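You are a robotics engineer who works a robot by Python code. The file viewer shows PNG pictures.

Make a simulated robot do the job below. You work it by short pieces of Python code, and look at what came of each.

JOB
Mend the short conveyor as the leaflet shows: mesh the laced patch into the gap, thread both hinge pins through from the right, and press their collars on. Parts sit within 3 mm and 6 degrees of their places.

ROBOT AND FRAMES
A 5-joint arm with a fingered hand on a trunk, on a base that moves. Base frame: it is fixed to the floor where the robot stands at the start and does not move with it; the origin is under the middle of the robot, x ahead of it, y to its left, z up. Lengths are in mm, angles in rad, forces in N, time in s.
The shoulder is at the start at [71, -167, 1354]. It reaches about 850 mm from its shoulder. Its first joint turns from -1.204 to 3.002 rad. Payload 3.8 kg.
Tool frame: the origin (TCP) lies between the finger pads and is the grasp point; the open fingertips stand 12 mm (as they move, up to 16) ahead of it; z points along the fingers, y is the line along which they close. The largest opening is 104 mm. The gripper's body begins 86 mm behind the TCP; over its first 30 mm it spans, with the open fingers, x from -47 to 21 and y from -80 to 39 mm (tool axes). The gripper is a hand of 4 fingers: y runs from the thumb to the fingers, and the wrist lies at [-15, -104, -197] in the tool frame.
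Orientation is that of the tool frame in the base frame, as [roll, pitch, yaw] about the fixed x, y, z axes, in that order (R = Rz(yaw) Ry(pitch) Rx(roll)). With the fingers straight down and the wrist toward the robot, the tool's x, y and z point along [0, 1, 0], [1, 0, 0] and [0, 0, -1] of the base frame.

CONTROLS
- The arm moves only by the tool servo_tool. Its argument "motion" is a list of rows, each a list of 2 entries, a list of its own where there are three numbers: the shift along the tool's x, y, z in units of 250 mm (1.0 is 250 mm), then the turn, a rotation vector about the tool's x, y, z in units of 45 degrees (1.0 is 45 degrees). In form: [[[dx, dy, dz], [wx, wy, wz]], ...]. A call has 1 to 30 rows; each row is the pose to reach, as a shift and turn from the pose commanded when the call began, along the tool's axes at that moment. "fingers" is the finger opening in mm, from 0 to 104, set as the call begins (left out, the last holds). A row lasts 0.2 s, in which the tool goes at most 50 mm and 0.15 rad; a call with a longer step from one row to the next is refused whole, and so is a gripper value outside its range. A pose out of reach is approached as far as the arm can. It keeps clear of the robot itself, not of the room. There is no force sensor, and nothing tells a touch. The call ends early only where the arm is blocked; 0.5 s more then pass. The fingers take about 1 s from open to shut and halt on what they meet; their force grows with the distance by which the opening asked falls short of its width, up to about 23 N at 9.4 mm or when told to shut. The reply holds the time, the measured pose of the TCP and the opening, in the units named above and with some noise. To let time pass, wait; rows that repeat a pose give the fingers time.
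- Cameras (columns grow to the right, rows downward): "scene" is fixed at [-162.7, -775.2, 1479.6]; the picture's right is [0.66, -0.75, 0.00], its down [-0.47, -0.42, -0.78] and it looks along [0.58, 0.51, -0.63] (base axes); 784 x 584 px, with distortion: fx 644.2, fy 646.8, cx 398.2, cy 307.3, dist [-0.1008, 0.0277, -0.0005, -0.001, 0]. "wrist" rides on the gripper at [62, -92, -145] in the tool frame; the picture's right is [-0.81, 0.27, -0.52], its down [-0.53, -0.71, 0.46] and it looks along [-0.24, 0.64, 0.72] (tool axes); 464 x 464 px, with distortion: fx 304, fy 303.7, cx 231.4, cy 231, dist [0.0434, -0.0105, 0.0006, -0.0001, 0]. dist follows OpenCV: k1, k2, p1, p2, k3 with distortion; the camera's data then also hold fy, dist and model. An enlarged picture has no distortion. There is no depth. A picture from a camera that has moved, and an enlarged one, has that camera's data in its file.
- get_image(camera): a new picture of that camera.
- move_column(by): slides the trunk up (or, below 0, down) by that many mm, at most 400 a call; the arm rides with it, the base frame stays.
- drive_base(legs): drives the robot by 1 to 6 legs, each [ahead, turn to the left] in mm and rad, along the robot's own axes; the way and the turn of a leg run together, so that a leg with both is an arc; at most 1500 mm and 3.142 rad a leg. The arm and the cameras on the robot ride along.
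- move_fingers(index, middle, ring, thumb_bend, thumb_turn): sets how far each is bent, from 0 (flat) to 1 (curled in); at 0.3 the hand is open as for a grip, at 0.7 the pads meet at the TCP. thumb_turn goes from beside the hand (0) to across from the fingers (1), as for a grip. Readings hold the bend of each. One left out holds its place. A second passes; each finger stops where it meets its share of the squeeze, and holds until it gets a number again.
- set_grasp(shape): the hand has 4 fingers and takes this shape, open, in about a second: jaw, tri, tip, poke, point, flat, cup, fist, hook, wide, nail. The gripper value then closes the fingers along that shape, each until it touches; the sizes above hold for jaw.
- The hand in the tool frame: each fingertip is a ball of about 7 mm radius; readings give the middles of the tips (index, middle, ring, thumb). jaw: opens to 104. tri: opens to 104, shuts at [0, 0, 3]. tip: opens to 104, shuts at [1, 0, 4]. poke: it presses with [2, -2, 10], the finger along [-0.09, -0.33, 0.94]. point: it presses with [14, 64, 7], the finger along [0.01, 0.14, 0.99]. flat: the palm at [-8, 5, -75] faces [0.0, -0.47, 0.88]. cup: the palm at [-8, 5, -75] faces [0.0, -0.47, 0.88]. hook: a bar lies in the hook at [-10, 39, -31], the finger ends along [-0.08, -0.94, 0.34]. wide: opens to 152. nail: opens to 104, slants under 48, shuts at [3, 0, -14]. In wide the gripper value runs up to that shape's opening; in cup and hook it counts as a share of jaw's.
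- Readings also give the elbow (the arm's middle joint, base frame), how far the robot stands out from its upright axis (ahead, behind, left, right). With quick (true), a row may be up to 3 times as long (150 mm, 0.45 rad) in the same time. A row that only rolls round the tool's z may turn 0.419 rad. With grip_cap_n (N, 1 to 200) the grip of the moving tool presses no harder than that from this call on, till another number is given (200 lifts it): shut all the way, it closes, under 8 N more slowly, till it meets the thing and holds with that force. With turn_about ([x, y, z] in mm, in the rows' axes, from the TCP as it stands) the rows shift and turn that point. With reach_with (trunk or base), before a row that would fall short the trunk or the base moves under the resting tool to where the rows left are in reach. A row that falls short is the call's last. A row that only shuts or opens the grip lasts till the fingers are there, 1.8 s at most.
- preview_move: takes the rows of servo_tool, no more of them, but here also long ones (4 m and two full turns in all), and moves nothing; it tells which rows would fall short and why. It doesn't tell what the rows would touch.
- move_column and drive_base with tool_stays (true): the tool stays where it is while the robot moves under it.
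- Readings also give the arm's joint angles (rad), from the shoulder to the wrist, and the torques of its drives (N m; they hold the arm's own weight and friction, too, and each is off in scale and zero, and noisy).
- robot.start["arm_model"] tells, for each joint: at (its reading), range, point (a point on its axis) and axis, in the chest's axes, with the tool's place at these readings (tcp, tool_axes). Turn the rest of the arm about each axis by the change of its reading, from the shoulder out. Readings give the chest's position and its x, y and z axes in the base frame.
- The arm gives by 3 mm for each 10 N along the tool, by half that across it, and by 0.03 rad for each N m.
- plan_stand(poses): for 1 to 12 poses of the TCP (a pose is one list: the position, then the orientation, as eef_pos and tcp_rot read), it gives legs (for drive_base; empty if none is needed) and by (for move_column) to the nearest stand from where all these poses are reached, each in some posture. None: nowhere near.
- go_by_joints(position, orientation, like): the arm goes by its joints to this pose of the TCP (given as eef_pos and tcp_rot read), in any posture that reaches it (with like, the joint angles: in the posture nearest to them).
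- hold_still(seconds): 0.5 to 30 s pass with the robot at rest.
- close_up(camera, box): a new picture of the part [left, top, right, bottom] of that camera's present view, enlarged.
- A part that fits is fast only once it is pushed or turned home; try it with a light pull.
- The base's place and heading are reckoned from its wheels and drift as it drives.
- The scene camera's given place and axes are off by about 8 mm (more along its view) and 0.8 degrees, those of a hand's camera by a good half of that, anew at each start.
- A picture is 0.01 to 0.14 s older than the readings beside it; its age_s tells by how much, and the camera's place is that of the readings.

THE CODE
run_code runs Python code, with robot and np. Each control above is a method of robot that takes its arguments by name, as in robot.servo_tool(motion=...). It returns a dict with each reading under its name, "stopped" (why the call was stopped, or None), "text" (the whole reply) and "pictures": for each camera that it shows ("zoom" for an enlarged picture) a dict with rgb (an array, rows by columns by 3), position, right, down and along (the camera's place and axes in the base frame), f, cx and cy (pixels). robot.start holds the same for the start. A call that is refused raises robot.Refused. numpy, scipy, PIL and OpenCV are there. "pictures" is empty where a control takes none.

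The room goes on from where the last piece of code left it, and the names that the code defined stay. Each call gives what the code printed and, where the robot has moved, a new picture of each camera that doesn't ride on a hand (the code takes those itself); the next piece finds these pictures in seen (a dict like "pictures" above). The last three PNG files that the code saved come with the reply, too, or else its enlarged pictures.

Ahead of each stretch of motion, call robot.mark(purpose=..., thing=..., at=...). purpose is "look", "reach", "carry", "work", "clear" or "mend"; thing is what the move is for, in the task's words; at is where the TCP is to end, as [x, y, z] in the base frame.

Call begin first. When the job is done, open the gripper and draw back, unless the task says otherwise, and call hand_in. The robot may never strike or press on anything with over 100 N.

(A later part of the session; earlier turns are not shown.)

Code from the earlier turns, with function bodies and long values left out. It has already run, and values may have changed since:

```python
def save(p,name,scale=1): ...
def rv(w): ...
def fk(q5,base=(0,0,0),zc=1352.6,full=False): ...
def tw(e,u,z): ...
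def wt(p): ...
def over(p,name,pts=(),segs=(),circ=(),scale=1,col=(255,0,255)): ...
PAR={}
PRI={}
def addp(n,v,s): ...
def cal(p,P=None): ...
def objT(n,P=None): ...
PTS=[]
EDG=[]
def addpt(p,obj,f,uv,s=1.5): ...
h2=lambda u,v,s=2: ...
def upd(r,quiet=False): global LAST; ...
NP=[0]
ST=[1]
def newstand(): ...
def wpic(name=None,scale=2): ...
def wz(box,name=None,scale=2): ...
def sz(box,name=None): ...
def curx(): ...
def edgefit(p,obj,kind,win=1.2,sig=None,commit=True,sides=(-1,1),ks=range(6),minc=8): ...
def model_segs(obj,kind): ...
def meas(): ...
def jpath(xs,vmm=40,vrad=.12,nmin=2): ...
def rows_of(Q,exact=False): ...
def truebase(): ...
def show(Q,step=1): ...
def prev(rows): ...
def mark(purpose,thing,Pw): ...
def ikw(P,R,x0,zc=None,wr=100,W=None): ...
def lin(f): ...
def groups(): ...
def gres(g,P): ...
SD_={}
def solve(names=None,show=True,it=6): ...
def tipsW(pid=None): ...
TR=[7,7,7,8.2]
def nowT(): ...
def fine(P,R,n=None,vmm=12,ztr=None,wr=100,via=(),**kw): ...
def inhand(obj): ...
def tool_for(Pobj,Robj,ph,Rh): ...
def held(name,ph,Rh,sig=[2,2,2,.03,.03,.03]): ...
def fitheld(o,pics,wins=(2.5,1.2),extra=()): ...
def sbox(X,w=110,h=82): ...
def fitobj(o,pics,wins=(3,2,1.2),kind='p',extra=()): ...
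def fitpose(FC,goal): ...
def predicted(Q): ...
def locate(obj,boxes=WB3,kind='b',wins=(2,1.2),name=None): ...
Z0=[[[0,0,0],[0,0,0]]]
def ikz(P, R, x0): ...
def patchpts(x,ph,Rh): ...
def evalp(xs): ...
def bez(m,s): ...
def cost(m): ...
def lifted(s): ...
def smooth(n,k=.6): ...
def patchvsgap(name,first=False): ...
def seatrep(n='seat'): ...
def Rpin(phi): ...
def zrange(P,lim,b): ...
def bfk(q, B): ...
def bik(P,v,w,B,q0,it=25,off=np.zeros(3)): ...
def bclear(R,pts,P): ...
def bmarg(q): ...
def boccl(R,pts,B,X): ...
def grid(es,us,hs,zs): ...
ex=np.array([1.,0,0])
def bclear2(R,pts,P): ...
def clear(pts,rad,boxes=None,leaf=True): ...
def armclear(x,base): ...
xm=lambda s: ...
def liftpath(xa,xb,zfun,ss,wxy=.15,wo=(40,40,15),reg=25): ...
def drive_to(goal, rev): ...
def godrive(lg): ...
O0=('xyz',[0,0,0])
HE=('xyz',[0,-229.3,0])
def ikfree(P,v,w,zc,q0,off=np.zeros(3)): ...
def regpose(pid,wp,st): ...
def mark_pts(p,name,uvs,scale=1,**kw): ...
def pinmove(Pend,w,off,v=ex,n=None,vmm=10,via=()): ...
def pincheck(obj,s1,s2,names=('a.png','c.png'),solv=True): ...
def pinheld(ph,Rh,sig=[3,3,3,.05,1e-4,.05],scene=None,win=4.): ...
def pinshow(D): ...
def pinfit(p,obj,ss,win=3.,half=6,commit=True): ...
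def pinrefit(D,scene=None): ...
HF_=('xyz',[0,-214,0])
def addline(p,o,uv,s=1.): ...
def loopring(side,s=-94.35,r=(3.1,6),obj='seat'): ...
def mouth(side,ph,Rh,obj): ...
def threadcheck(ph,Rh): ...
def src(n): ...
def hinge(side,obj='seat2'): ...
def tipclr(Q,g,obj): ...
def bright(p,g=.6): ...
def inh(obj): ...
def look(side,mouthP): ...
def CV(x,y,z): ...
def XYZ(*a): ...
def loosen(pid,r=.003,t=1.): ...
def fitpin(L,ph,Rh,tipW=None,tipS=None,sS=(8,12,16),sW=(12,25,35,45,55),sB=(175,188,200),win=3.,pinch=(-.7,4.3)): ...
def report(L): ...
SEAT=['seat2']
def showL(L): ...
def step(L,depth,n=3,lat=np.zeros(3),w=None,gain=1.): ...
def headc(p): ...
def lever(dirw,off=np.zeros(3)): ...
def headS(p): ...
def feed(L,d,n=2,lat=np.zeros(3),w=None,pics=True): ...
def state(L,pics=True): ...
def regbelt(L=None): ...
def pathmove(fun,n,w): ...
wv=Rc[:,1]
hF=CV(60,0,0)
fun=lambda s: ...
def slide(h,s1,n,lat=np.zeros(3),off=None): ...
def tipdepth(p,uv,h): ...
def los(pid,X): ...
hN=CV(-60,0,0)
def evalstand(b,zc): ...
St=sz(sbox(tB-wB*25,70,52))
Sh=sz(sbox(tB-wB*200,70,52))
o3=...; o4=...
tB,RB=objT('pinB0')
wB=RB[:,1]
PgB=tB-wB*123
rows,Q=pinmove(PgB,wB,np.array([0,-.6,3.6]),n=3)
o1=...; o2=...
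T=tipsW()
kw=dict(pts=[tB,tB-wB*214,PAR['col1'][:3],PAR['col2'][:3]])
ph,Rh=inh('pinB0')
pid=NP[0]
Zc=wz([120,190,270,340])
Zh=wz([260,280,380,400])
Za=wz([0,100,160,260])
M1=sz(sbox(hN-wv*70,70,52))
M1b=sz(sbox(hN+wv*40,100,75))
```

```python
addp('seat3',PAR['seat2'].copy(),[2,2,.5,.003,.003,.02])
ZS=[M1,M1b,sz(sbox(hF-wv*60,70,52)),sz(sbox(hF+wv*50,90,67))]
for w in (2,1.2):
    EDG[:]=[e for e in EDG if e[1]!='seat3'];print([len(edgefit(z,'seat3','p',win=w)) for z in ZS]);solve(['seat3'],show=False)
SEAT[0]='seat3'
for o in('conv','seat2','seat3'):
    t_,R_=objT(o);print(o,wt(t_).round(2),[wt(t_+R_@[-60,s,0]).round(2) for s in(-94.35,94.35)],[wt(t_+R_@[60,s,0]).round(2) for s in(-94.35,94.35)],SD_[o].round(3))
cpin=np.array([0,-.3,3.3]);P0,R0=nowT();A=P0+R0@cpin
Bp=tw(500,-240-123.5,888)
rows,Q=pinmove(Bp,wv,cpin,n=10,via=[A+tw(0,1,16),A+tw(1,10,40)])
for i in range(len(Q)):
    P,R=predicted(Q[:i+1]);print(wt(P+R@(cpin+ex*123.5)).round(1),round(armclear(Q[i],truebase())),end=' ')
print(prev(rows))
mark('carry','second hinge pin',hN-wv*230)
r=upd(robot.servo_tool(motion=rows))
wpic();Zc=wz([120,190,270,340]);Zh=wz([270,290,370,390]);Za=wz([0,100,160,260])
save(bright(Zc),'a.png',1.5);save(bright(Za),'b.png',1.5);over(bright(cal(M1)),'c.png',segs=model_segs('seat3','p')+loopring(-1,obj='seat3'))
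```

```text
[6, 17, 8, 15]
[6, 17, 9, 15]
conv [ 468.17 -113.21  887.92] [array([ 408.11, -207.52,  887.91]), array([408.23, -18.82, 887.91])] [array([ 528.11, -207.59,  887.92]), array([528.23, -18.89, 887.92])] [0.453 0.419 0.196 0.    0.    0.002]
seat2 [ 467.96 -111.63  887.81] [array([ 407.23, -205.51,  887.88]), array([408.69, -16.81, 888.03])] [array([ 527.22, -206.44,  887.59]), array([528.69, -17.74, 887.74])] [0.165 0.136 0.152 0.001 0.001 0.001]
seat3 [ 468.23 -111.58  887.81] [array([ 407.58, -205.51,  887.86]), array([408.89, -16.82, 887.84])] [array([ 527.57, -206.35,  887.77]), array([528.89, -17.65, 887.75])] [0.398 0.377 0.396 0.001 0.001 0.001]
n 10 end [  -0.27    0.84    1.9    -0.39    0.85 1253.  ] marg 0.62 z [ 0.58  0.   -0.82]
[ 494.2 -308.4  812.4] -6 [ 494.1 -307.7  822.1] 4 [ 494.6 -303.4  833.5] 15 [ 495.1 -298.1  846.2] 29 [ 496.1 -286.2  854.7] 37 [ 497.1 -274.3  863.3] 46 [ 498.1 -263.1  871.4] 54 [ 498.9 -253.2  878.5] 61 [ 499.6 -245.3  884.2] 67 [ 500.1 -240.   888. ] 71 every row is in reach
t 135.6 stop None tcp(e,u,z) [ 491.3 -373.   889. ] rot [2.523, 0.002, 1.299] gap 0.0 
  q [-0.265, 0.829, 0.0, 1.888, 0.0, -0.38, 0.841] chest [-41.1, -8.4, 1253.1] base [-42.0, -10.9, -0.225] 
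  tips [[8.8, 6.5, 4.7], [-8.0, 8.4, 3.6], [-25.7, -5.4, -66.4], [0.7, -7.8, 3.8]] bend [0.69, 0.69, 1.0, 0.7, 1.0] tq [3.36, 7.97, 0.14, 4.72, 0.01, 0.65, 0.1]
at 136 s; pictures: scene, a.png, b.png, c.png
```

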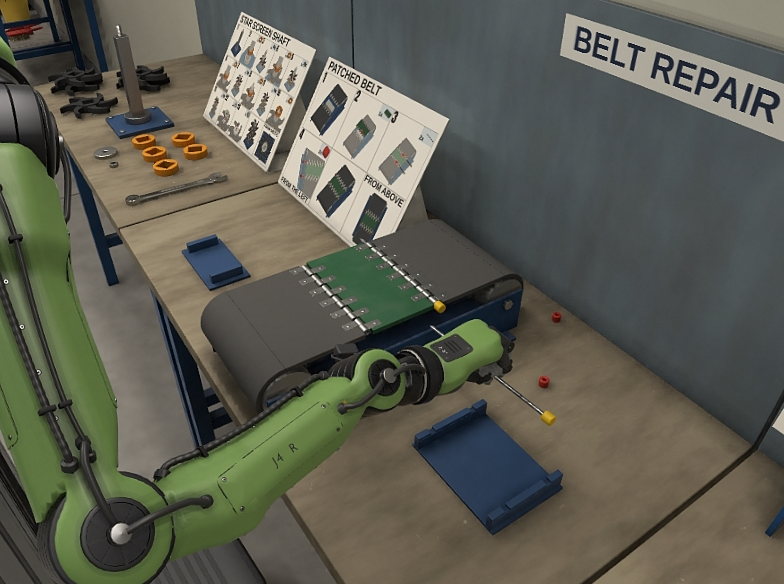

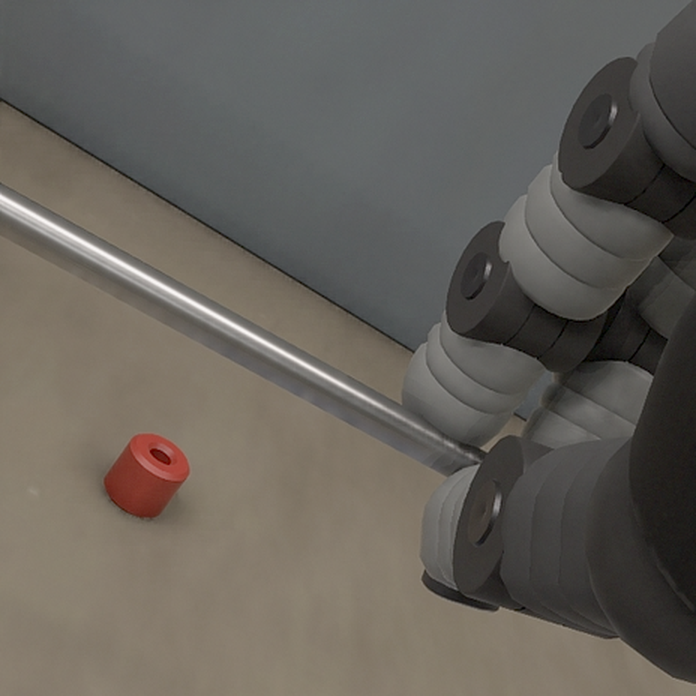

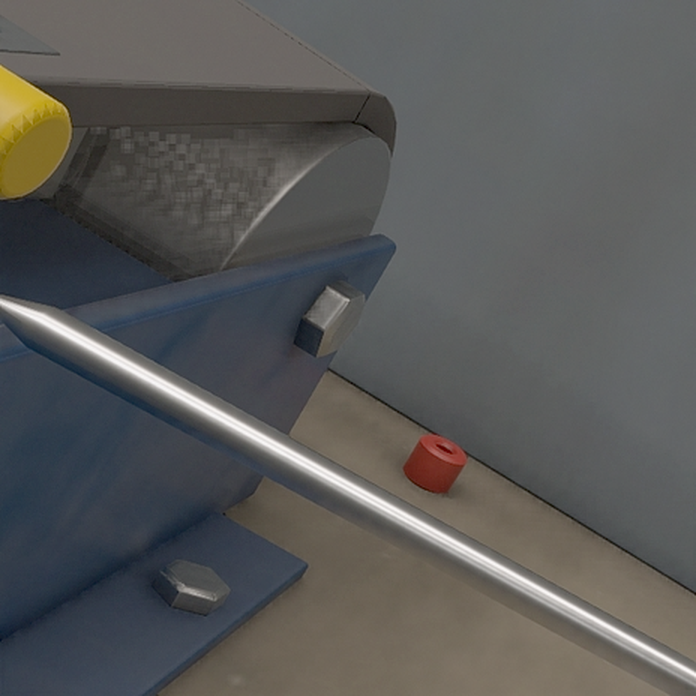

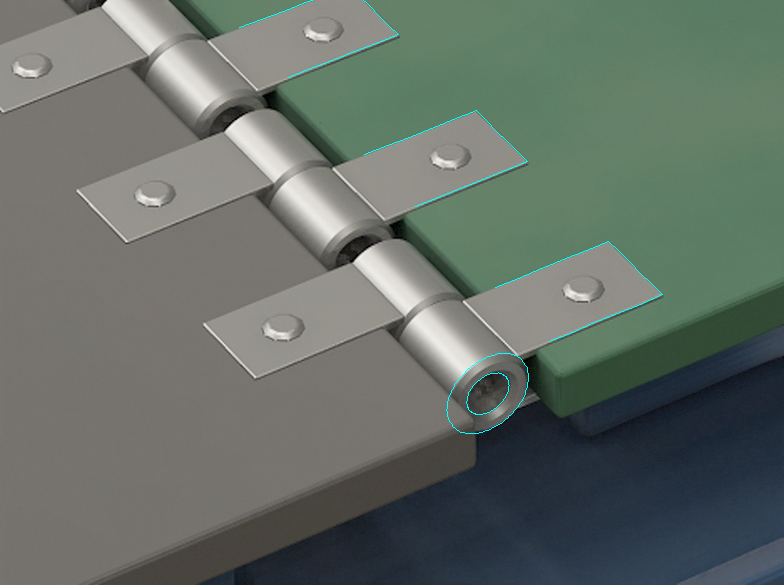

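```python
pid=NP[0];loosen(pid,.004,1.5);PAR['pn%d'%pid][3:]=PRI['pn%d'%pid][3:]=PAR['pn%d'%(pid-1)][3:]*.7
addpt(Za,'conv',('sc','b',1,5,-1),h2(60,54,1.5),1.);addpt(Za,'col2',O0,h2(444,447,1.5),1.5);addpt(Zc,'col1',O0,h2(160.5,455.5,1.5),1.5);solve(['pn%d'%pid],show=['pn%d'%pid])
P,R=nowT();t_=P+R@(cpin+ex*123.5)
Lb=dict(pid=pid,side=-1,Za=Za,Zc=Zc,Zh=Zh,Zm=Za,Sm=sz(sbox(t_-wv*8,48,36)),Sb=sz(sbox(t_-wv*195,110,82)))
v0=np.array([1,-.05,-.06]);v0/=np.linalg.norm(v0);ax=np.cross(Rh[:,1],v0);Rh0=rv(ax)@Rh
n='p%d'%pid;o=held(n,cpin+v0*123.5,Rh0,[1.5,4,4,1e-4,.04,.04]);Lb['o']=o;t_,R_=objT(o);kw=dict(pts=[t_,t_-R_[:,1]*214,t_-R_[:,1]*229.3])
over(bright(cal(Lb['Sm'])),'a.png',**kw);over(bright(cal(Lb['Sb'])),'b.png',**kw);over(bright(cal(Zh)),'c.png',scale=1.5,**kw)
```

```text
rms 0.24 n 6 max 0.4
pn56 [-0.0034, -0.0006, -0.0005, 0.2846, -0.5531, -0.2402] +- [0.002, 0.003, 0.003, 0.908, 0.686, 0.628]
at 136 s; pictures: a.png, b.png, c.png
```

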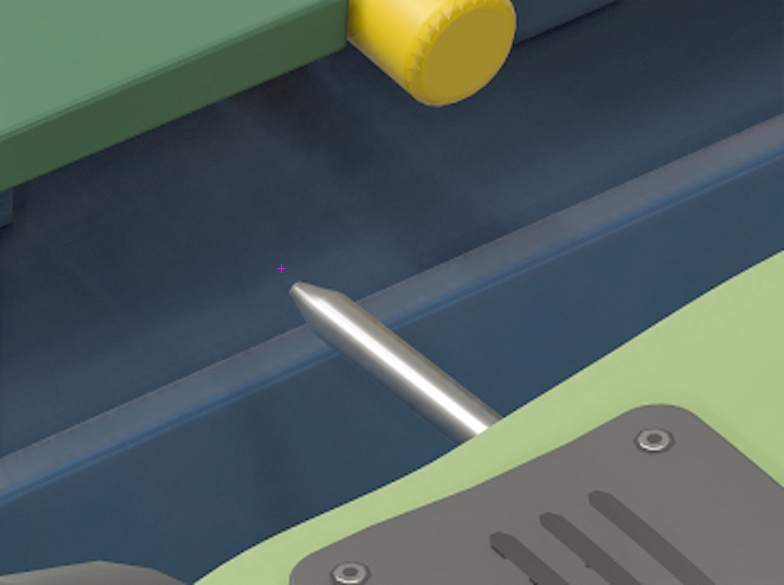

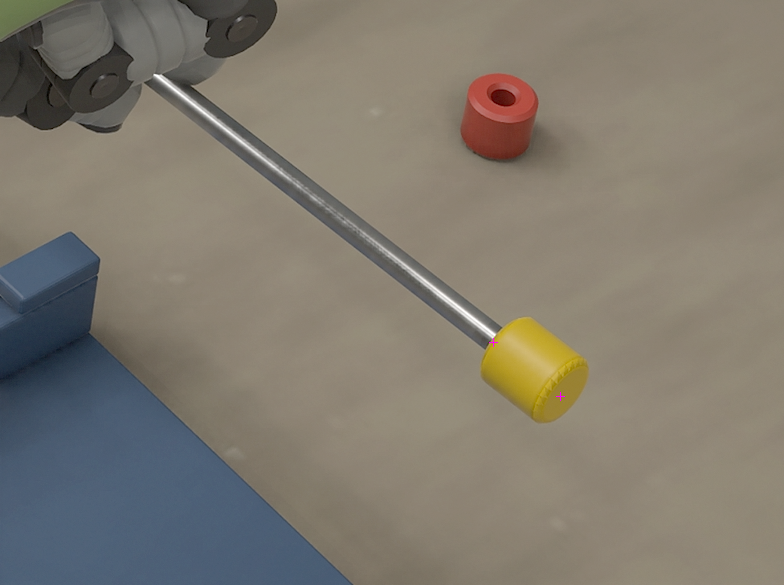

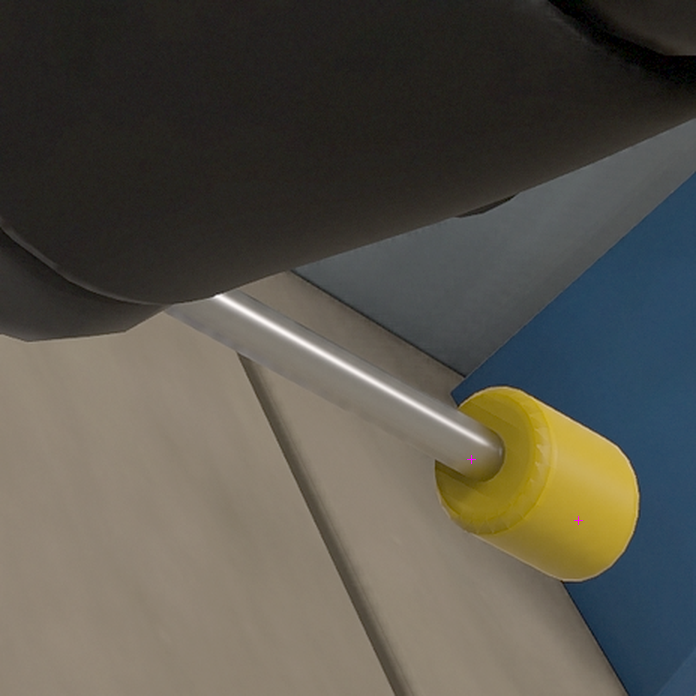

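```python
def fitpin(L,ph,Rh,tipW=None,tipS=None,headW=None,headS_=None,sS=(8,12,16),sW=(12,25,35,45,55),sB=(175,188,200),win=3.,sig=[1.5,2,3,1e-4,.03,.02]):
    pid=L['pid'];n='p%d'%pid;o=held(n,ph,Rh,sig);L['o']=o
    PTS[:]=[a for a in PTS if a[1]!=o];EDG[:]=[a for a in EDG if a[1]!=o]
    if tipW is not None: addpt(L['Zm'],o,O0,tipW,1.)
    if tipS is not None: addpt(L['Sm'],o,O0,tipS,1.5)
    if headW is not None: addpt(L['Zh'],o,HF_,headW,1.5)
    if headS_ is not None: addpt(L['Sb'],o,HE,headS_,2.)
    solve([n],show=False)
    for w in (win,1.):
        L['e']=[pinfit(L['Za'],o,sW,w),pinfit(L['Zc'],o,[68,78,88,98],w),pinfit(L['Zh'],o,[195],w),pinfit(L['Sm'],o,sS,w,half=2),pinfit(L['Sb'],o,sB,w)];print()
        solve([n,'pn%d'%pid],show=False)
    L['ph'],L['Rh']=report(L);return L['ph'],L['Rh']
ph,Rh=fitpin(Lb,cpin+v0*123.5,Rh0,tipS=(297,289),headW=h2(483,456,1.5),headS_=(561.5,392),sW=(12,20,45,55),sig=[1.5,4,4,1e-4,.04,.04])
t_,R_=objT(Lb['o']);print(wt(t_),wt(t_-R_[:,1]*123))
r=godrive([[-92.,0.]])
addp('st%d'%ST[0],PAR['st%d'%ST[0]],[6,6,.015])
P_,R_2=fk(curx()[:5],truebase(),curx()[5]);t_=P_+R_2@ph
L=look(-1,hN-wv*105);P,R=nowT();t_=P+R@ph;kw=dict(pts=[t_,t_-R@Rh[:,1]*214,t_-R@Rh[:,1]*229.3]);L['Sm']=sz(sbox(t_+wv*12,60,45));L['Sb']=sz(sbox(t_-wv*195,110,82))
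over(bright(cal(L['Za'])),'a.png',scale=2,segs=model_segs(SEAT[0],'p')[-3:]+model_segs('conv','b')[-3:],**kw);over(bright(cal(L['Sm'])),'b.png',**kw);over(bright(cal(L['Sb'])),'c.png',**kw)
```

```text
12:0.3 20:0.2 45:0.1 55:0.1 | 68:-0.1 78:-0.1 88:-0.0 98:-0.0 | 195:-0.2 | 8:0.3 12:0.2 16:0.2 | 175:-0.0 188:0.2 200:0.2 | 
12:0.1 20:0.1 45:0.1 55:0.0 | 68:-0.1 78:-0.1 88:-0.1 98:-0.1 | 195:-0.1 | 8:0.1 12:0.1 16:0.1 | 175:-0.1 188:0.1 200:0.1 | 
tip-mouth(e,u,z) [ 85.02 -35.47  -2.68] dir [-0.064  0.998 -0.007] axis [ 0.004  1.    -0.   ] sd [0.38 0.28 0.47]
in hand dir [ 0.998 -0.052 -0.037] at x=0 [ 0.   -0.35  4.35] s 123.3
[ 492.599 -240.979  885.181] [ 500.453 -363.725  886.021]
t 136.5 stop None tcp(e,u,z) [ 395.8 -376.3  890.7] rot [2.519, 0.002, 1.3] gap 0.0 
  q [-0.264, 0.829, 0.0, 1.887, 0.0, -0.379, 0.841] chest [-135.8, 13.0, 1250.4] base [-132.3, 11.9, -0.23] 
  tips [[8.8, 6.5, 4.7], [-8.0, 8.4, 3.6], [-25.7, -5.4, -66.4], [0.7, -7.8, 3.8]] bend [0.69, 0.69, 1.0, 0.7, 1.0] tq [3.97, 7.87, 0.17, 4.78, 0.03, 0.64, 0.02]
stand [-133.  -24.    0.] 2.9
at 137 s; pictures: scene, a.png, b.png, c.png
```

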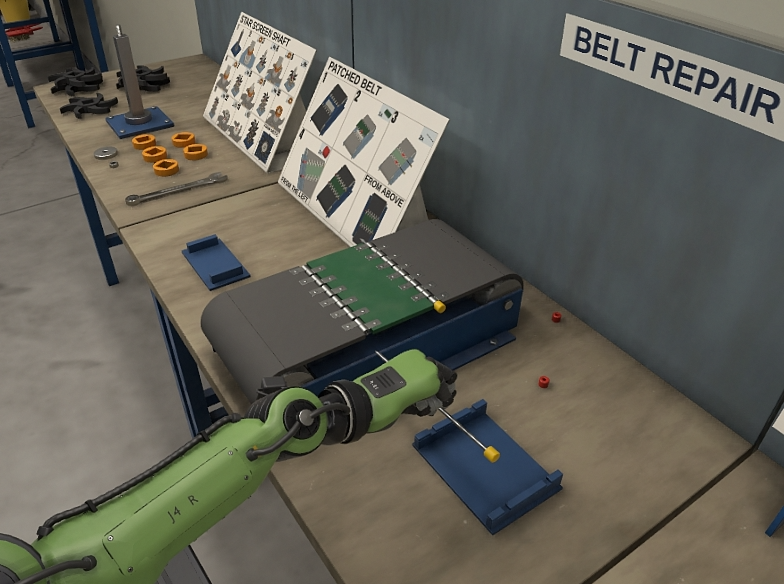

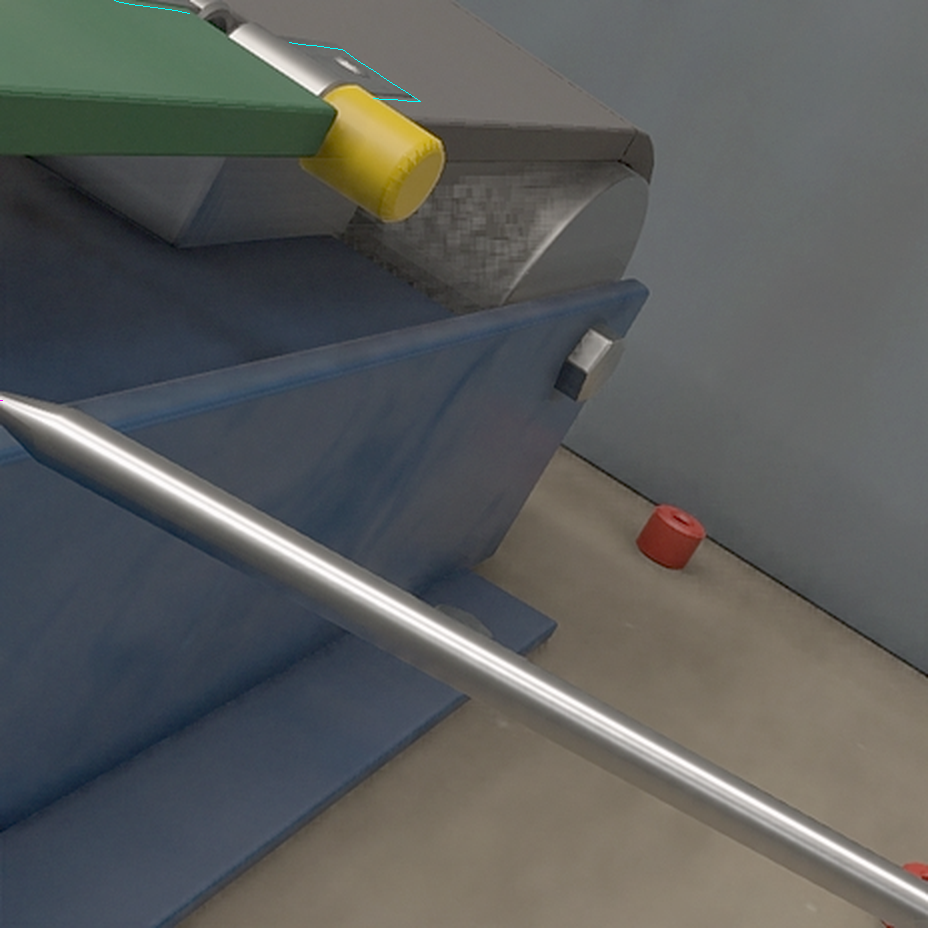

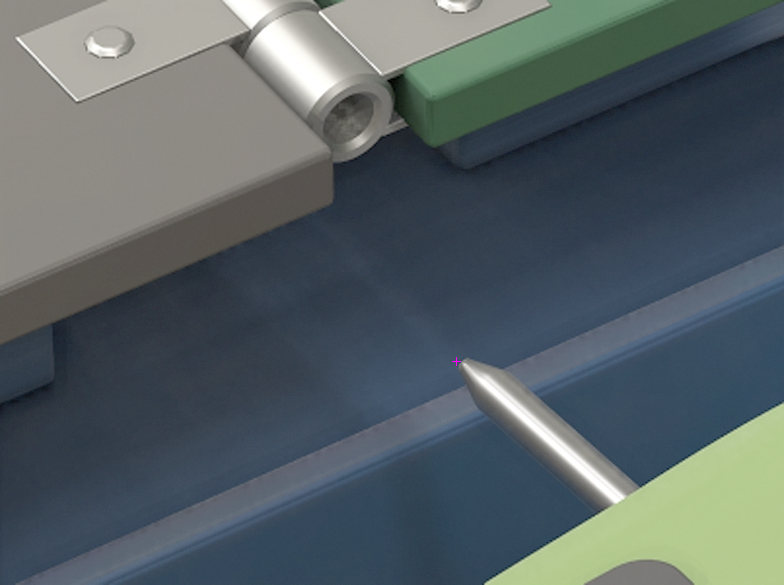

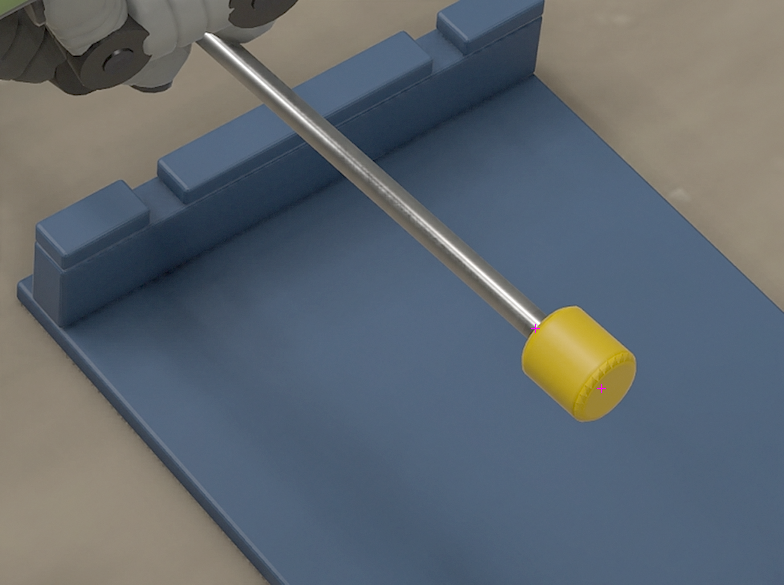

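```python
pid=L['pid'];loosen(pid,.003,1.)
addpt(L['Za'],'conv',('sc','b',1,5,-1),h2(417,104),1.5);addpt(L['Za'],'col2',O0,h2(679,518),1.5)
EDG.append((L['Za'],SEAT[0],XYZ(-50,-99.6,-3.7),XYZ(50,-99.6,-3.7),np.array([h2(10,154),h2(300,156)]),1.))
solve(['st3','pn%d'%pid],show=['st3','pn%d'%pid])
ph,Rh=fitpin(L,ph,Rh,tipS=(465.5,365),headS_=(605,387),sW=(12,20,30,45,55),sig=[.5,.7,1.,1e-4,.006,.006],win=2)
solve(['st3','pn%d'%pid,'p%d'%pid],show=['st3','pn%d'%pid]);L['ph'],L['Rh']=report(L)
sg=[(objT(SEAT[0])[0]+objT(SEAT[0])[1]@np.array(a,float),objT(SEAT[0])[0]+objT(SEAT[0])[1]@np.array(b,float)) for a,b in (((-52.94,-99.8,-4),(52.94,-99.8,-4)),((-52.94,-99.8,4),(52.94,-99.8,4)),((-52.94,-99.8,4),(-52.94,-99.8,-4)))]+model_segs(SEAT[0],'p')[15:18]
mark('work','second hinge pin',hN-wv*121)
L=step(L,-6,n=5)
```

```text
rms 1.01 n 6 max 2.2
st3 [-3.6451, -2.2904, 0.0171] +- [3.806, 2.32, 0.004]
pn57 [-0.0013, -0.0022, 0.0003, -0.1249, 0.0042, 0.0215] +- [0.003, 0.002, 0.003, 0.992, 0.988, 0.763]
30:1.5 45:1.0 55:0.7 | 68:1.7 78:-1.8 98:1.4 | 195:1.1 | 8:0.4 12:0.4 16:0.5 | 175:0.0 188:0.0 200:0.0 | 
12:-0.6 20:0.0 30:0.5 45:0.0 55:-0.2 | 68:0.9 78:0.7 88:-0.5 98:0.4 | 195:-0.0 | 8:0.1 12:0.1 16:0.1 | 175:-0.1 188:-0.0 200:-0.0 | 
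tip-mouth(e,u,z) [-11.74 -41.54   1.99] dir [-0.059  0.998 -0.014] axis [ 0.004  1.    -0.   ] sd [0.36 0.34 0.55]
in hand dir [ 0.998 -0.054 -0.024] at x=0 [0.   3.37 2.06] s 122.2
rms 1.65 n 26 max 4.2
st3 [-2.4506, -3.2947, 0.0184] +- [1.735, 1.906, 0.004]
pn57 [0.0, -0.0032, 0.0, -0.0922, -0.0242, -0.5377] +- [0.002, 0.002, 0.003, 0.987, 0.987, 0.628]
tip-mouth(e,u,z) [-11.8  -41.64   2.11] dir [-0.059  0.998 -0.014] axis [ 0.004  1.    -0.   ] sd [0.39 0.4  0.64]
in hand dir [ 0.998 -0.054 -0.023] at x=0 [0.   3.   1.45] s 122.1
n 5 end [  -0.2     0.66    1.95   -0.54    0.7  1250.4 ] marg 0.56 z [ 0.56 -0.02 -0.83]
t 138.0 None moved [ 7.2 35.7 -4.4] gap 0.0 [[8.8, 6.5, 4.7], [-8.0, 8.4, 3.6], [1.4, -7.9, 3.9]] [3.75, 6.5, 0.11, 6.18, 0.03, 0.61, 0.02]
at 138 s; pictures: scene, a.png, b.png, c.png
```

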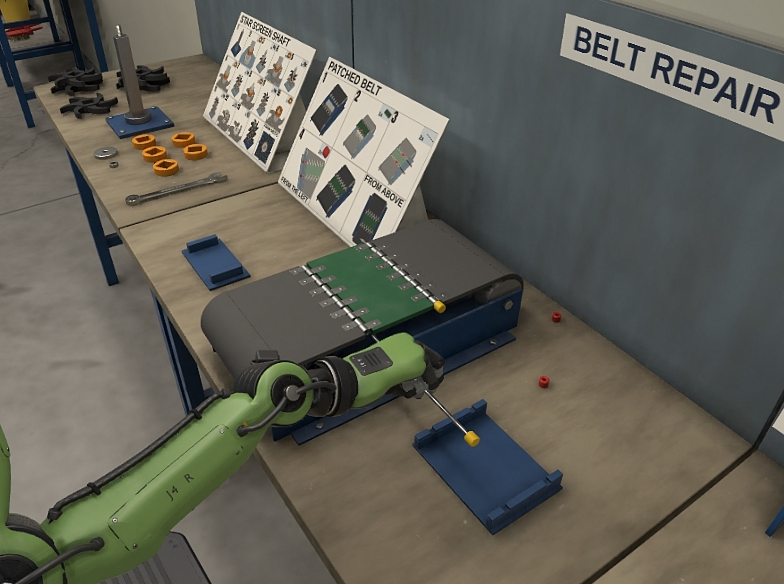

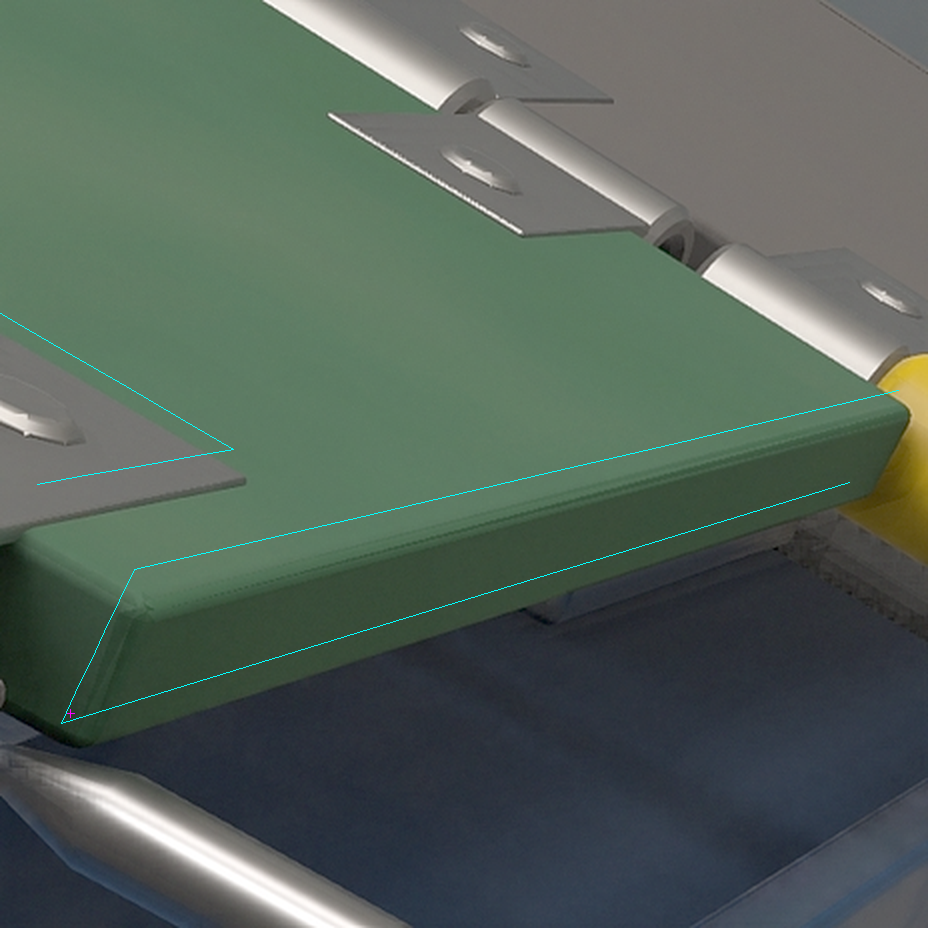

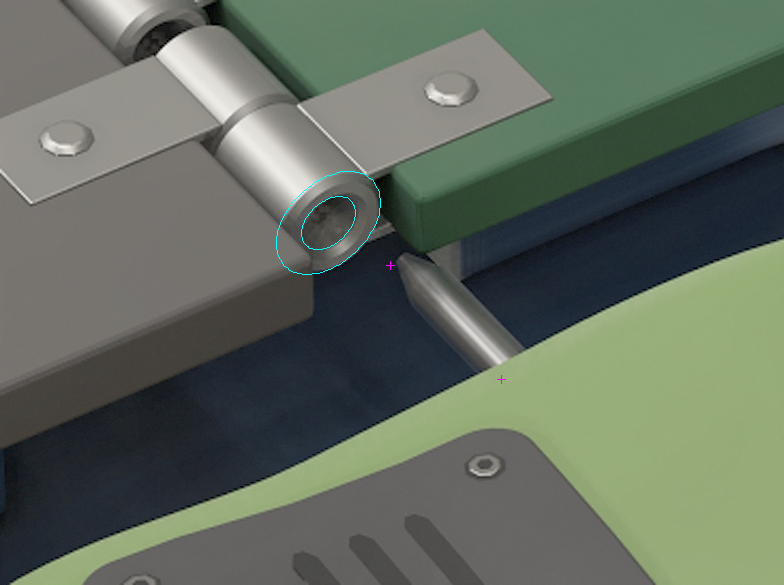

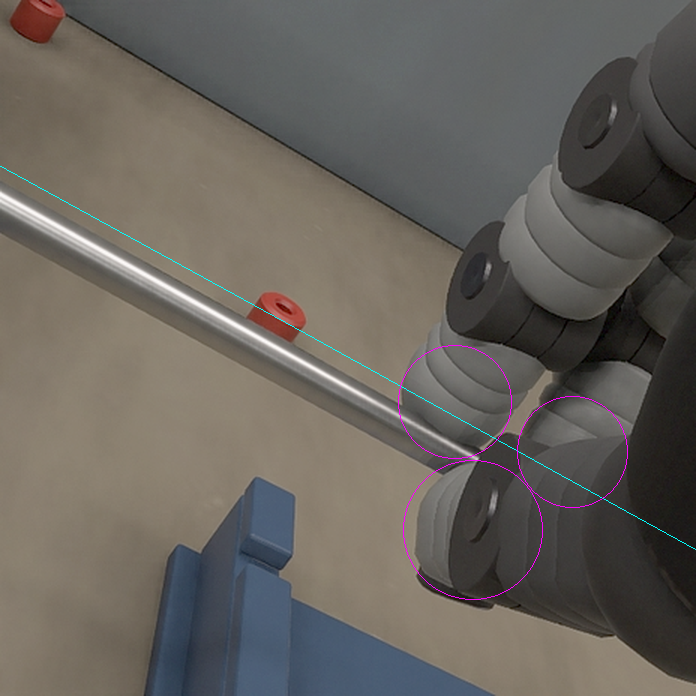

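```python
PTS[:]=[a for a in PTS if a[1]!=('p57',57)];EDG[:]=[a for a in EDG if a[1]!=('p57',57)]
ph,Rh=Lb['ph'],Lb['Rh'];pid=L['pid'];loosen(pid,.003,1.2);Z=L['Zm'];S_=SEAT[0]
for ob,f,uv,s in ((S_,('sc','p',-1,5,-1),(245,479),1.),(S_,('cor','p',-1,-1),(140,603),2.5),(S_,('sc','p',1,5,1),(329,114),1.),(S_,('sc','p',1,5,-1),(523,235),1.),('conv',('sc','b',1,4,-1),(612,99.5),1.),('conv',('sc','b',1,5,1),(848,249),1.5)):
    addpt(Z,ob,f,h2(*uv),s)
addpt(L['Zc'],'col1',O0,h2(283,304,1.5),1.5)
solve(['st3','pn57','pn%d'%pid],show=['st3','pn%d'%pid])
def fitpin(L,ph,Rh,tipW=None,tipS=None,headW=None,headS_=None,sS=(8,12,16),sW=(12,25,35,45,55),sB=(175,188,200),win=2.,sig=[1.5,2,3,1e-4,.03,.02]):
    pid=L['pid'];n='p%d'%pid;o=held(n,ph,Rh,sig);L['o']=o
    PTS[:]=[a for a in PTS if a[1]!=o];EDG[:]=[a for a in EDG if a[1]!=o]
    for k,ss in (('Za',sW),('Zc',[68,78,88,98]),('Zh',[195])): pinfit(L[k],o,ss,win)
    print()
    if tipW is not None: addpt(L['Zm'],o,O0,tipW,1.)
    if tipS is not None: addpt(L['Sm'],o,O0,tipS,1.5)
    if headW is not None: addpt(L['Zh'],o,HF_,headW,1.5)
    if headS_ is not None: addpt(L['Sb'],o,HE,headS_,2.)
    solve([n,'pn%d'%pid],show=False)
    for w in (win,1.):
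        L['e']=[pinfit(L['Za'],o,sW,1.),pinfit(L['Zc'],o,[68,78,88,98],1.),pinfit(L['Zh'],o,[195],1.),pinfit(L['Sm'],o,sS,w,half=2),pinfit(L['Sb'],o,sB,w)];print()
        solve([n,'pn%d'%pid],show=False)
    solve([n,'pn%d'%pid],show=['pn%d'%pid])
    L['ph'],L['Rh']=report(L);return L['ph'],L['Rh']
ph,Rh=fitpin(L,ph,Rh,tipS=(403,260),sS=(9,13,16),sW=(12,20,30,45,55),sig=[1,1.5,2.,1e-4,.015,.015]);showL(L)
```

```text
rms 0.89 n 20 max 2.6
st3 [-0.3519, -2.3321, 0.0181] +- [1.642, 1.349, 0.002]
pn58 [-0.0014, 0.001, 0.001, 0.4359, 0.1503, 0.4585] +- [0.002, 0.001, 0.002, 1.134, 0.893, 0.49]
12:0.4 20:0.4 30:-0.0 45:-0.2 55:0.1 | 68:0.1 78:0.0 88:0.0 98:-0.0 | 195:0.2 | 
12:0.2 20:0.3 30:0.3 45:-0.4 55:-0.4 | 68:0.0 78:0.0 88:-0.0 98:-0.1 | 195:0.2 | 9:0.4 13:0.3 16:0.3 | 175:-0.5 188:-1.1 200:-1.2 | 
12:0.2 20:0.2 30:0.3 45:-0.4 55:-0.5 | 68:0.0 78:-0.0 88:-0.1 98:-0.1 | 195:0.2 | 9:0.2 13:0.1 16:0.1 | 175:0.3 188:-0.1 200:-0.2 | 
rms 1.0 n 32 max 2.8
pn58 [-0.0012, 0.0003, 0.0005, 1.3112, 0.2839, 0.0461] +- [0.002, 0.001, 0.001, 0.6, 0.258, 0.41]
tip-mouth(e,u,z) [ 6.52 -3.42 -5.25] dir [0.006 1.    0.01 ] axis [ 0.004  1.    -0.   ] sd [0.43 0.36 0.64]
in hand dir [ 0.999 -0.046 -0.03 ] at x=0 [0.   0.77 6.19] s 124.0
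at 138 s; pictures: a.png, b.png, c.png
```

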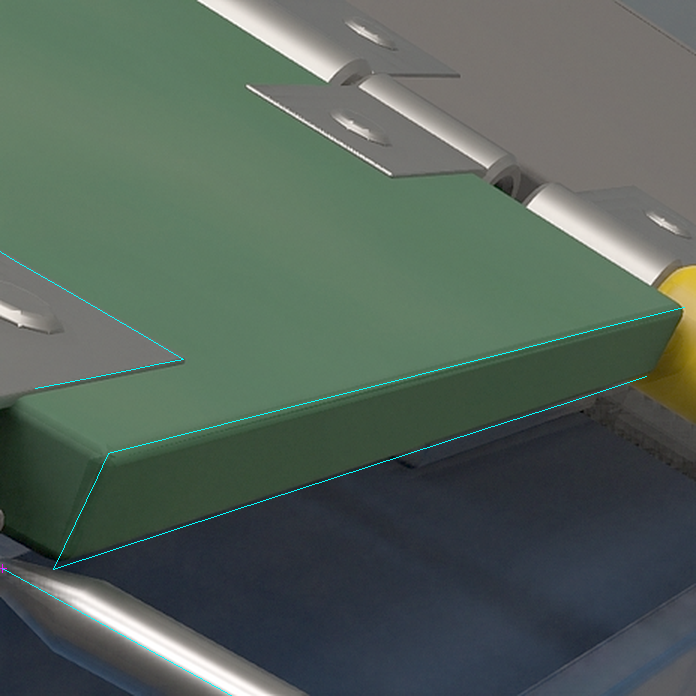

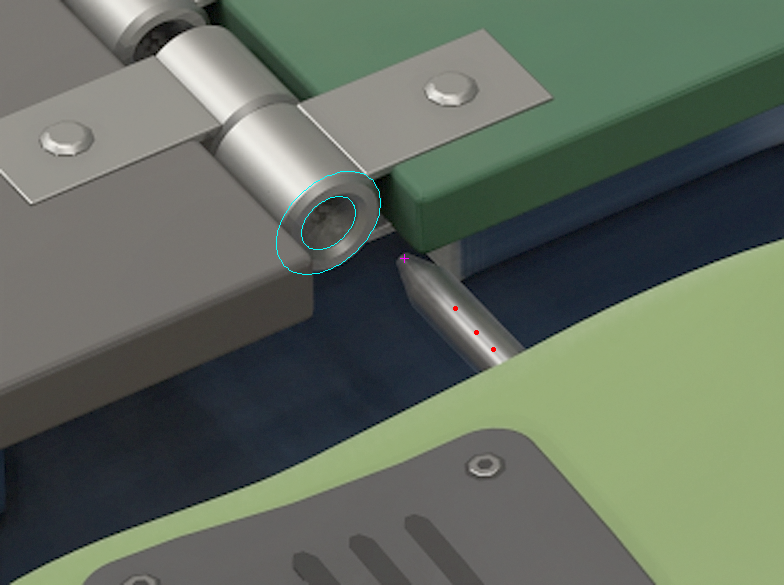

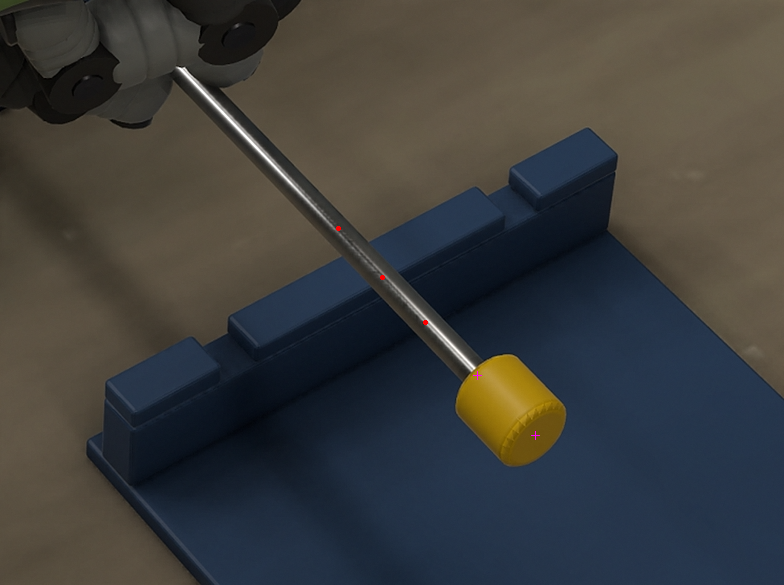

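```python
def step(L,depth,n=3,lat=np.zeros(3),w=None,via=()):
    ph,Rh=inhand(L['o']);side=L['side'];ob='conv' if side>0 else SEAT[0];to,Ro=objT(ob);m=to+Ro@[side*60,-94.35,0]
    w=objT('conv')[1][:,1] if w is None else w
    rows,Q=pinmove(m+w*depth+lat,w,ph,v=Rh[:,1],n=n,via=[m+a for a in via]);P0,_=meas();r=upd(robot.servo_tool(motion=rows),True);print('t',r['time_s'],r['stopped'],'moved',wt(meas()[0]-P0).round(1),'gap',r['finger_gap'],[r['fingertips'][i] for i in (0,1,3)],r['joint torques'])
    L2=look(side,m);P,R=nowT();t_=P+R@ph;kw=dict(pts=[t_,t_-R@Rh[:,1]*20]);L2['ph']=ph;L2['Rh']=Rh
    over(bright(cal(L2['Zm'])),'a.png',segs=loopring(side,obj=ob)+sg,scale=2,**kw);over(bright(cal(L2['Sm'])),'b.png',segs=loopring(side,obj=ob),**kw);over(bright(cal(L2['Zc'])),'c.png',circ=list(zip(tipsW(),TR)),segs=[(t_,t_-R@Rh[:,1]*229)],scale=1.5);return L2
L=step(L,-2.5,n=4,lat=tw(.2,0,0),via=[tw(3.5,-4.5,-4.5)])
```

```text
n 4 end [  -0.22    0.69    1.99   -0.57    0.72 1250.9 ] marg 0.52 z [ 0.56 -0.03 -0.83]
t 139.1 None moved [-5.4  1.7  5.4] gap 0.0 [[8.8, 6.5, 4.7], [-8.0, 8.4, 3.6], [1.4, -7.9, 3.9]] [3.27, 7.23, 0.18, 5.98, 0.01, 0.62, 0.1]
at 139 s; pictures: scene, a.png, b.png, c.png
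```

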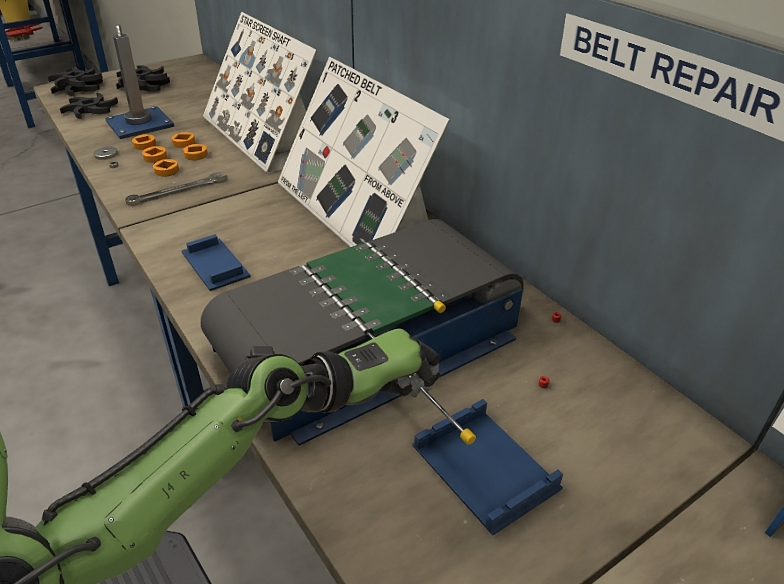

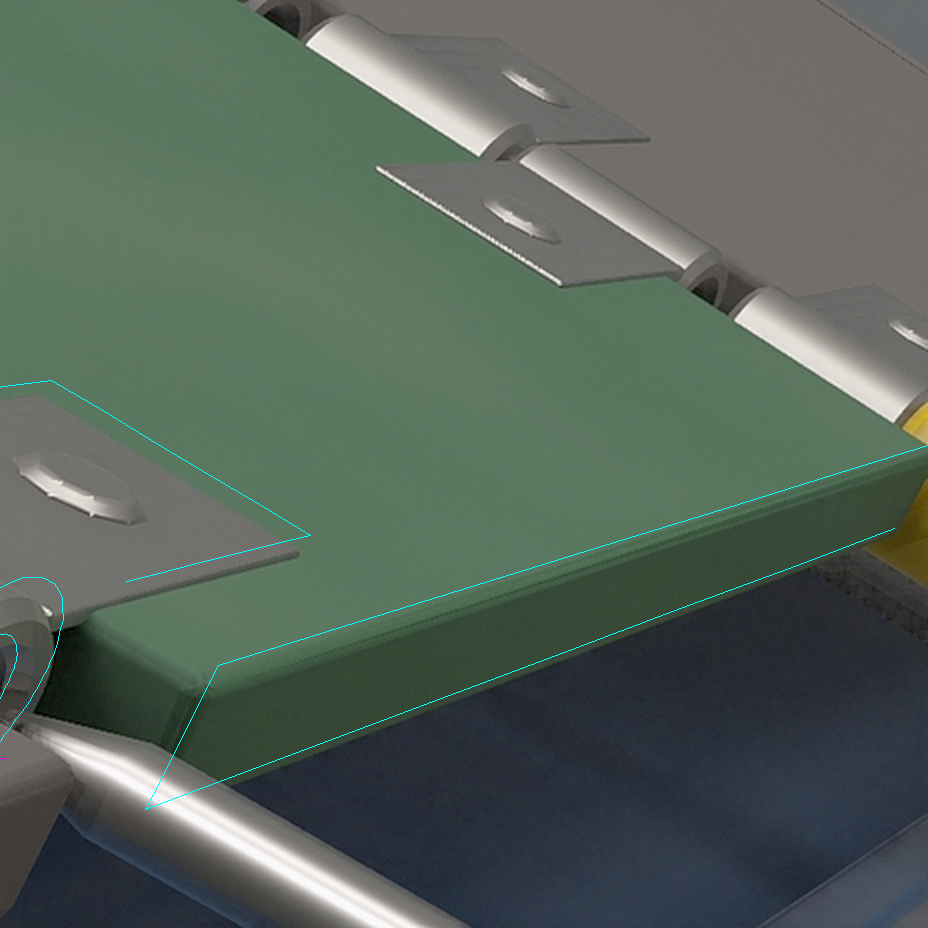

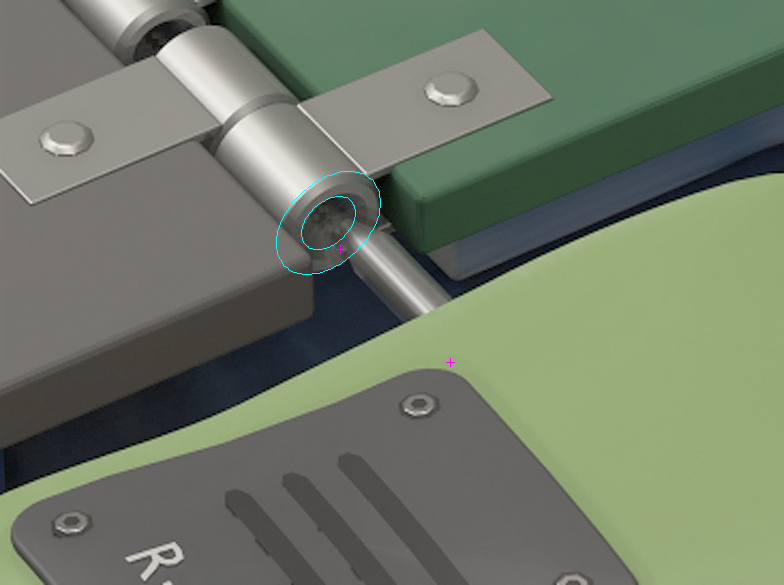

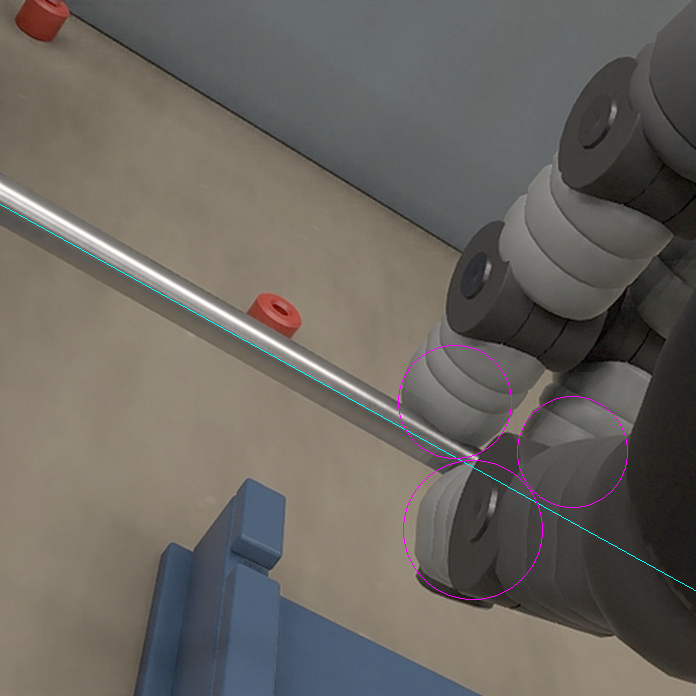

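```python
pid=L['pid'];loosen(pid,.003,1.2);Z=L['Zm']
for ob,f,uv,s in ((S_,('sc','p',-1,5,-1),(299,552),1.),(S_,('sc','p',-1,5,1),(41,396),1.5),(S_,('cor','p',-1,-1),(204,683),2.5),(S_,('sc','p',1,5,1),(377,167),1.),(S_,('sc','p',1,5,-1),(562,285),1.),('conv',('sc','b',1,4,-1),(649,138.5),1.),('conv',('sc','b',1,5,1),(873,286),1.5)):
    addpt(Z,ob,f,h2(*uv),s)
addpt(L['Zc'],'col1',O0,h2(279,305,1.5),1.5)
solve(['st3','pn%d'%pid],show=['st3','pn%d'%pid])
ph,Rh=fitpin(L,L['ph'],L['Rh'],tipS=None,sS=(9,12,14),sW=(14,20,30,45,55),sig=[1,2,2.5,1e-4,.02,.02],win=3);showL(L)
```

```text
rms 0.91 n 54 max 2.8
st3 [-0.3182, -2.2916, 0.0181] +- [0.266, 0.348, 0.001]
pn59 [-0.0009, -0.0005, -0.0002, -0.0244, 0.0103, 0.9416] +- [0.002, 0.001, 0.001, 0.657, 0.297, 0.449]
14:1.5 20:1.4 30:1.3 45:1.2 55:0.3 | 68:0.6 78:0.4 88:0.3 98:0.1 | 195:-0.7 | 
14:0.1 20:0.1 30:0.2 45:0.2 55:-0.6 | 68:-0.1 78:-0.1 88:-0.1 98:-0.1 | 195:0.2 | 9:0.7 12:0.7 14:0.7 | 175:0.9 188:0.6 200:0.6 | 
14:0.1 20:0.1 30:0.2 45:0.2 55:-0.6 | 68:-0.0 78:-0.1 88:-0.1 98:-0.2 | 195:0.2 | 9:0.0 12:-0.0 14:-0.0 | 175:0.2 188:-0.1 200:-0.1 | 
rms 0.77 n 32 max 3.1
pn59 [-0.0009, -0.0006, -0.0003, 0.0817, 0.0288, 0.8857] +- [0.002, 0.001, 0.001, 0.621, 0.266, 0.435]
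tip-mouth(e,u,z) [ 1.36 -2.4   0.28] dir [0.009 1.    0.007] axis [ 0.004  1.    -0.   ] sd [1.   0.4  0.69]
in hand dir [ 0.999 -0.035 -0.036] at x=0 [0.   1.16 6.88] s 124.0
at 139 s; pictures: a.png, b.png, c.png
```

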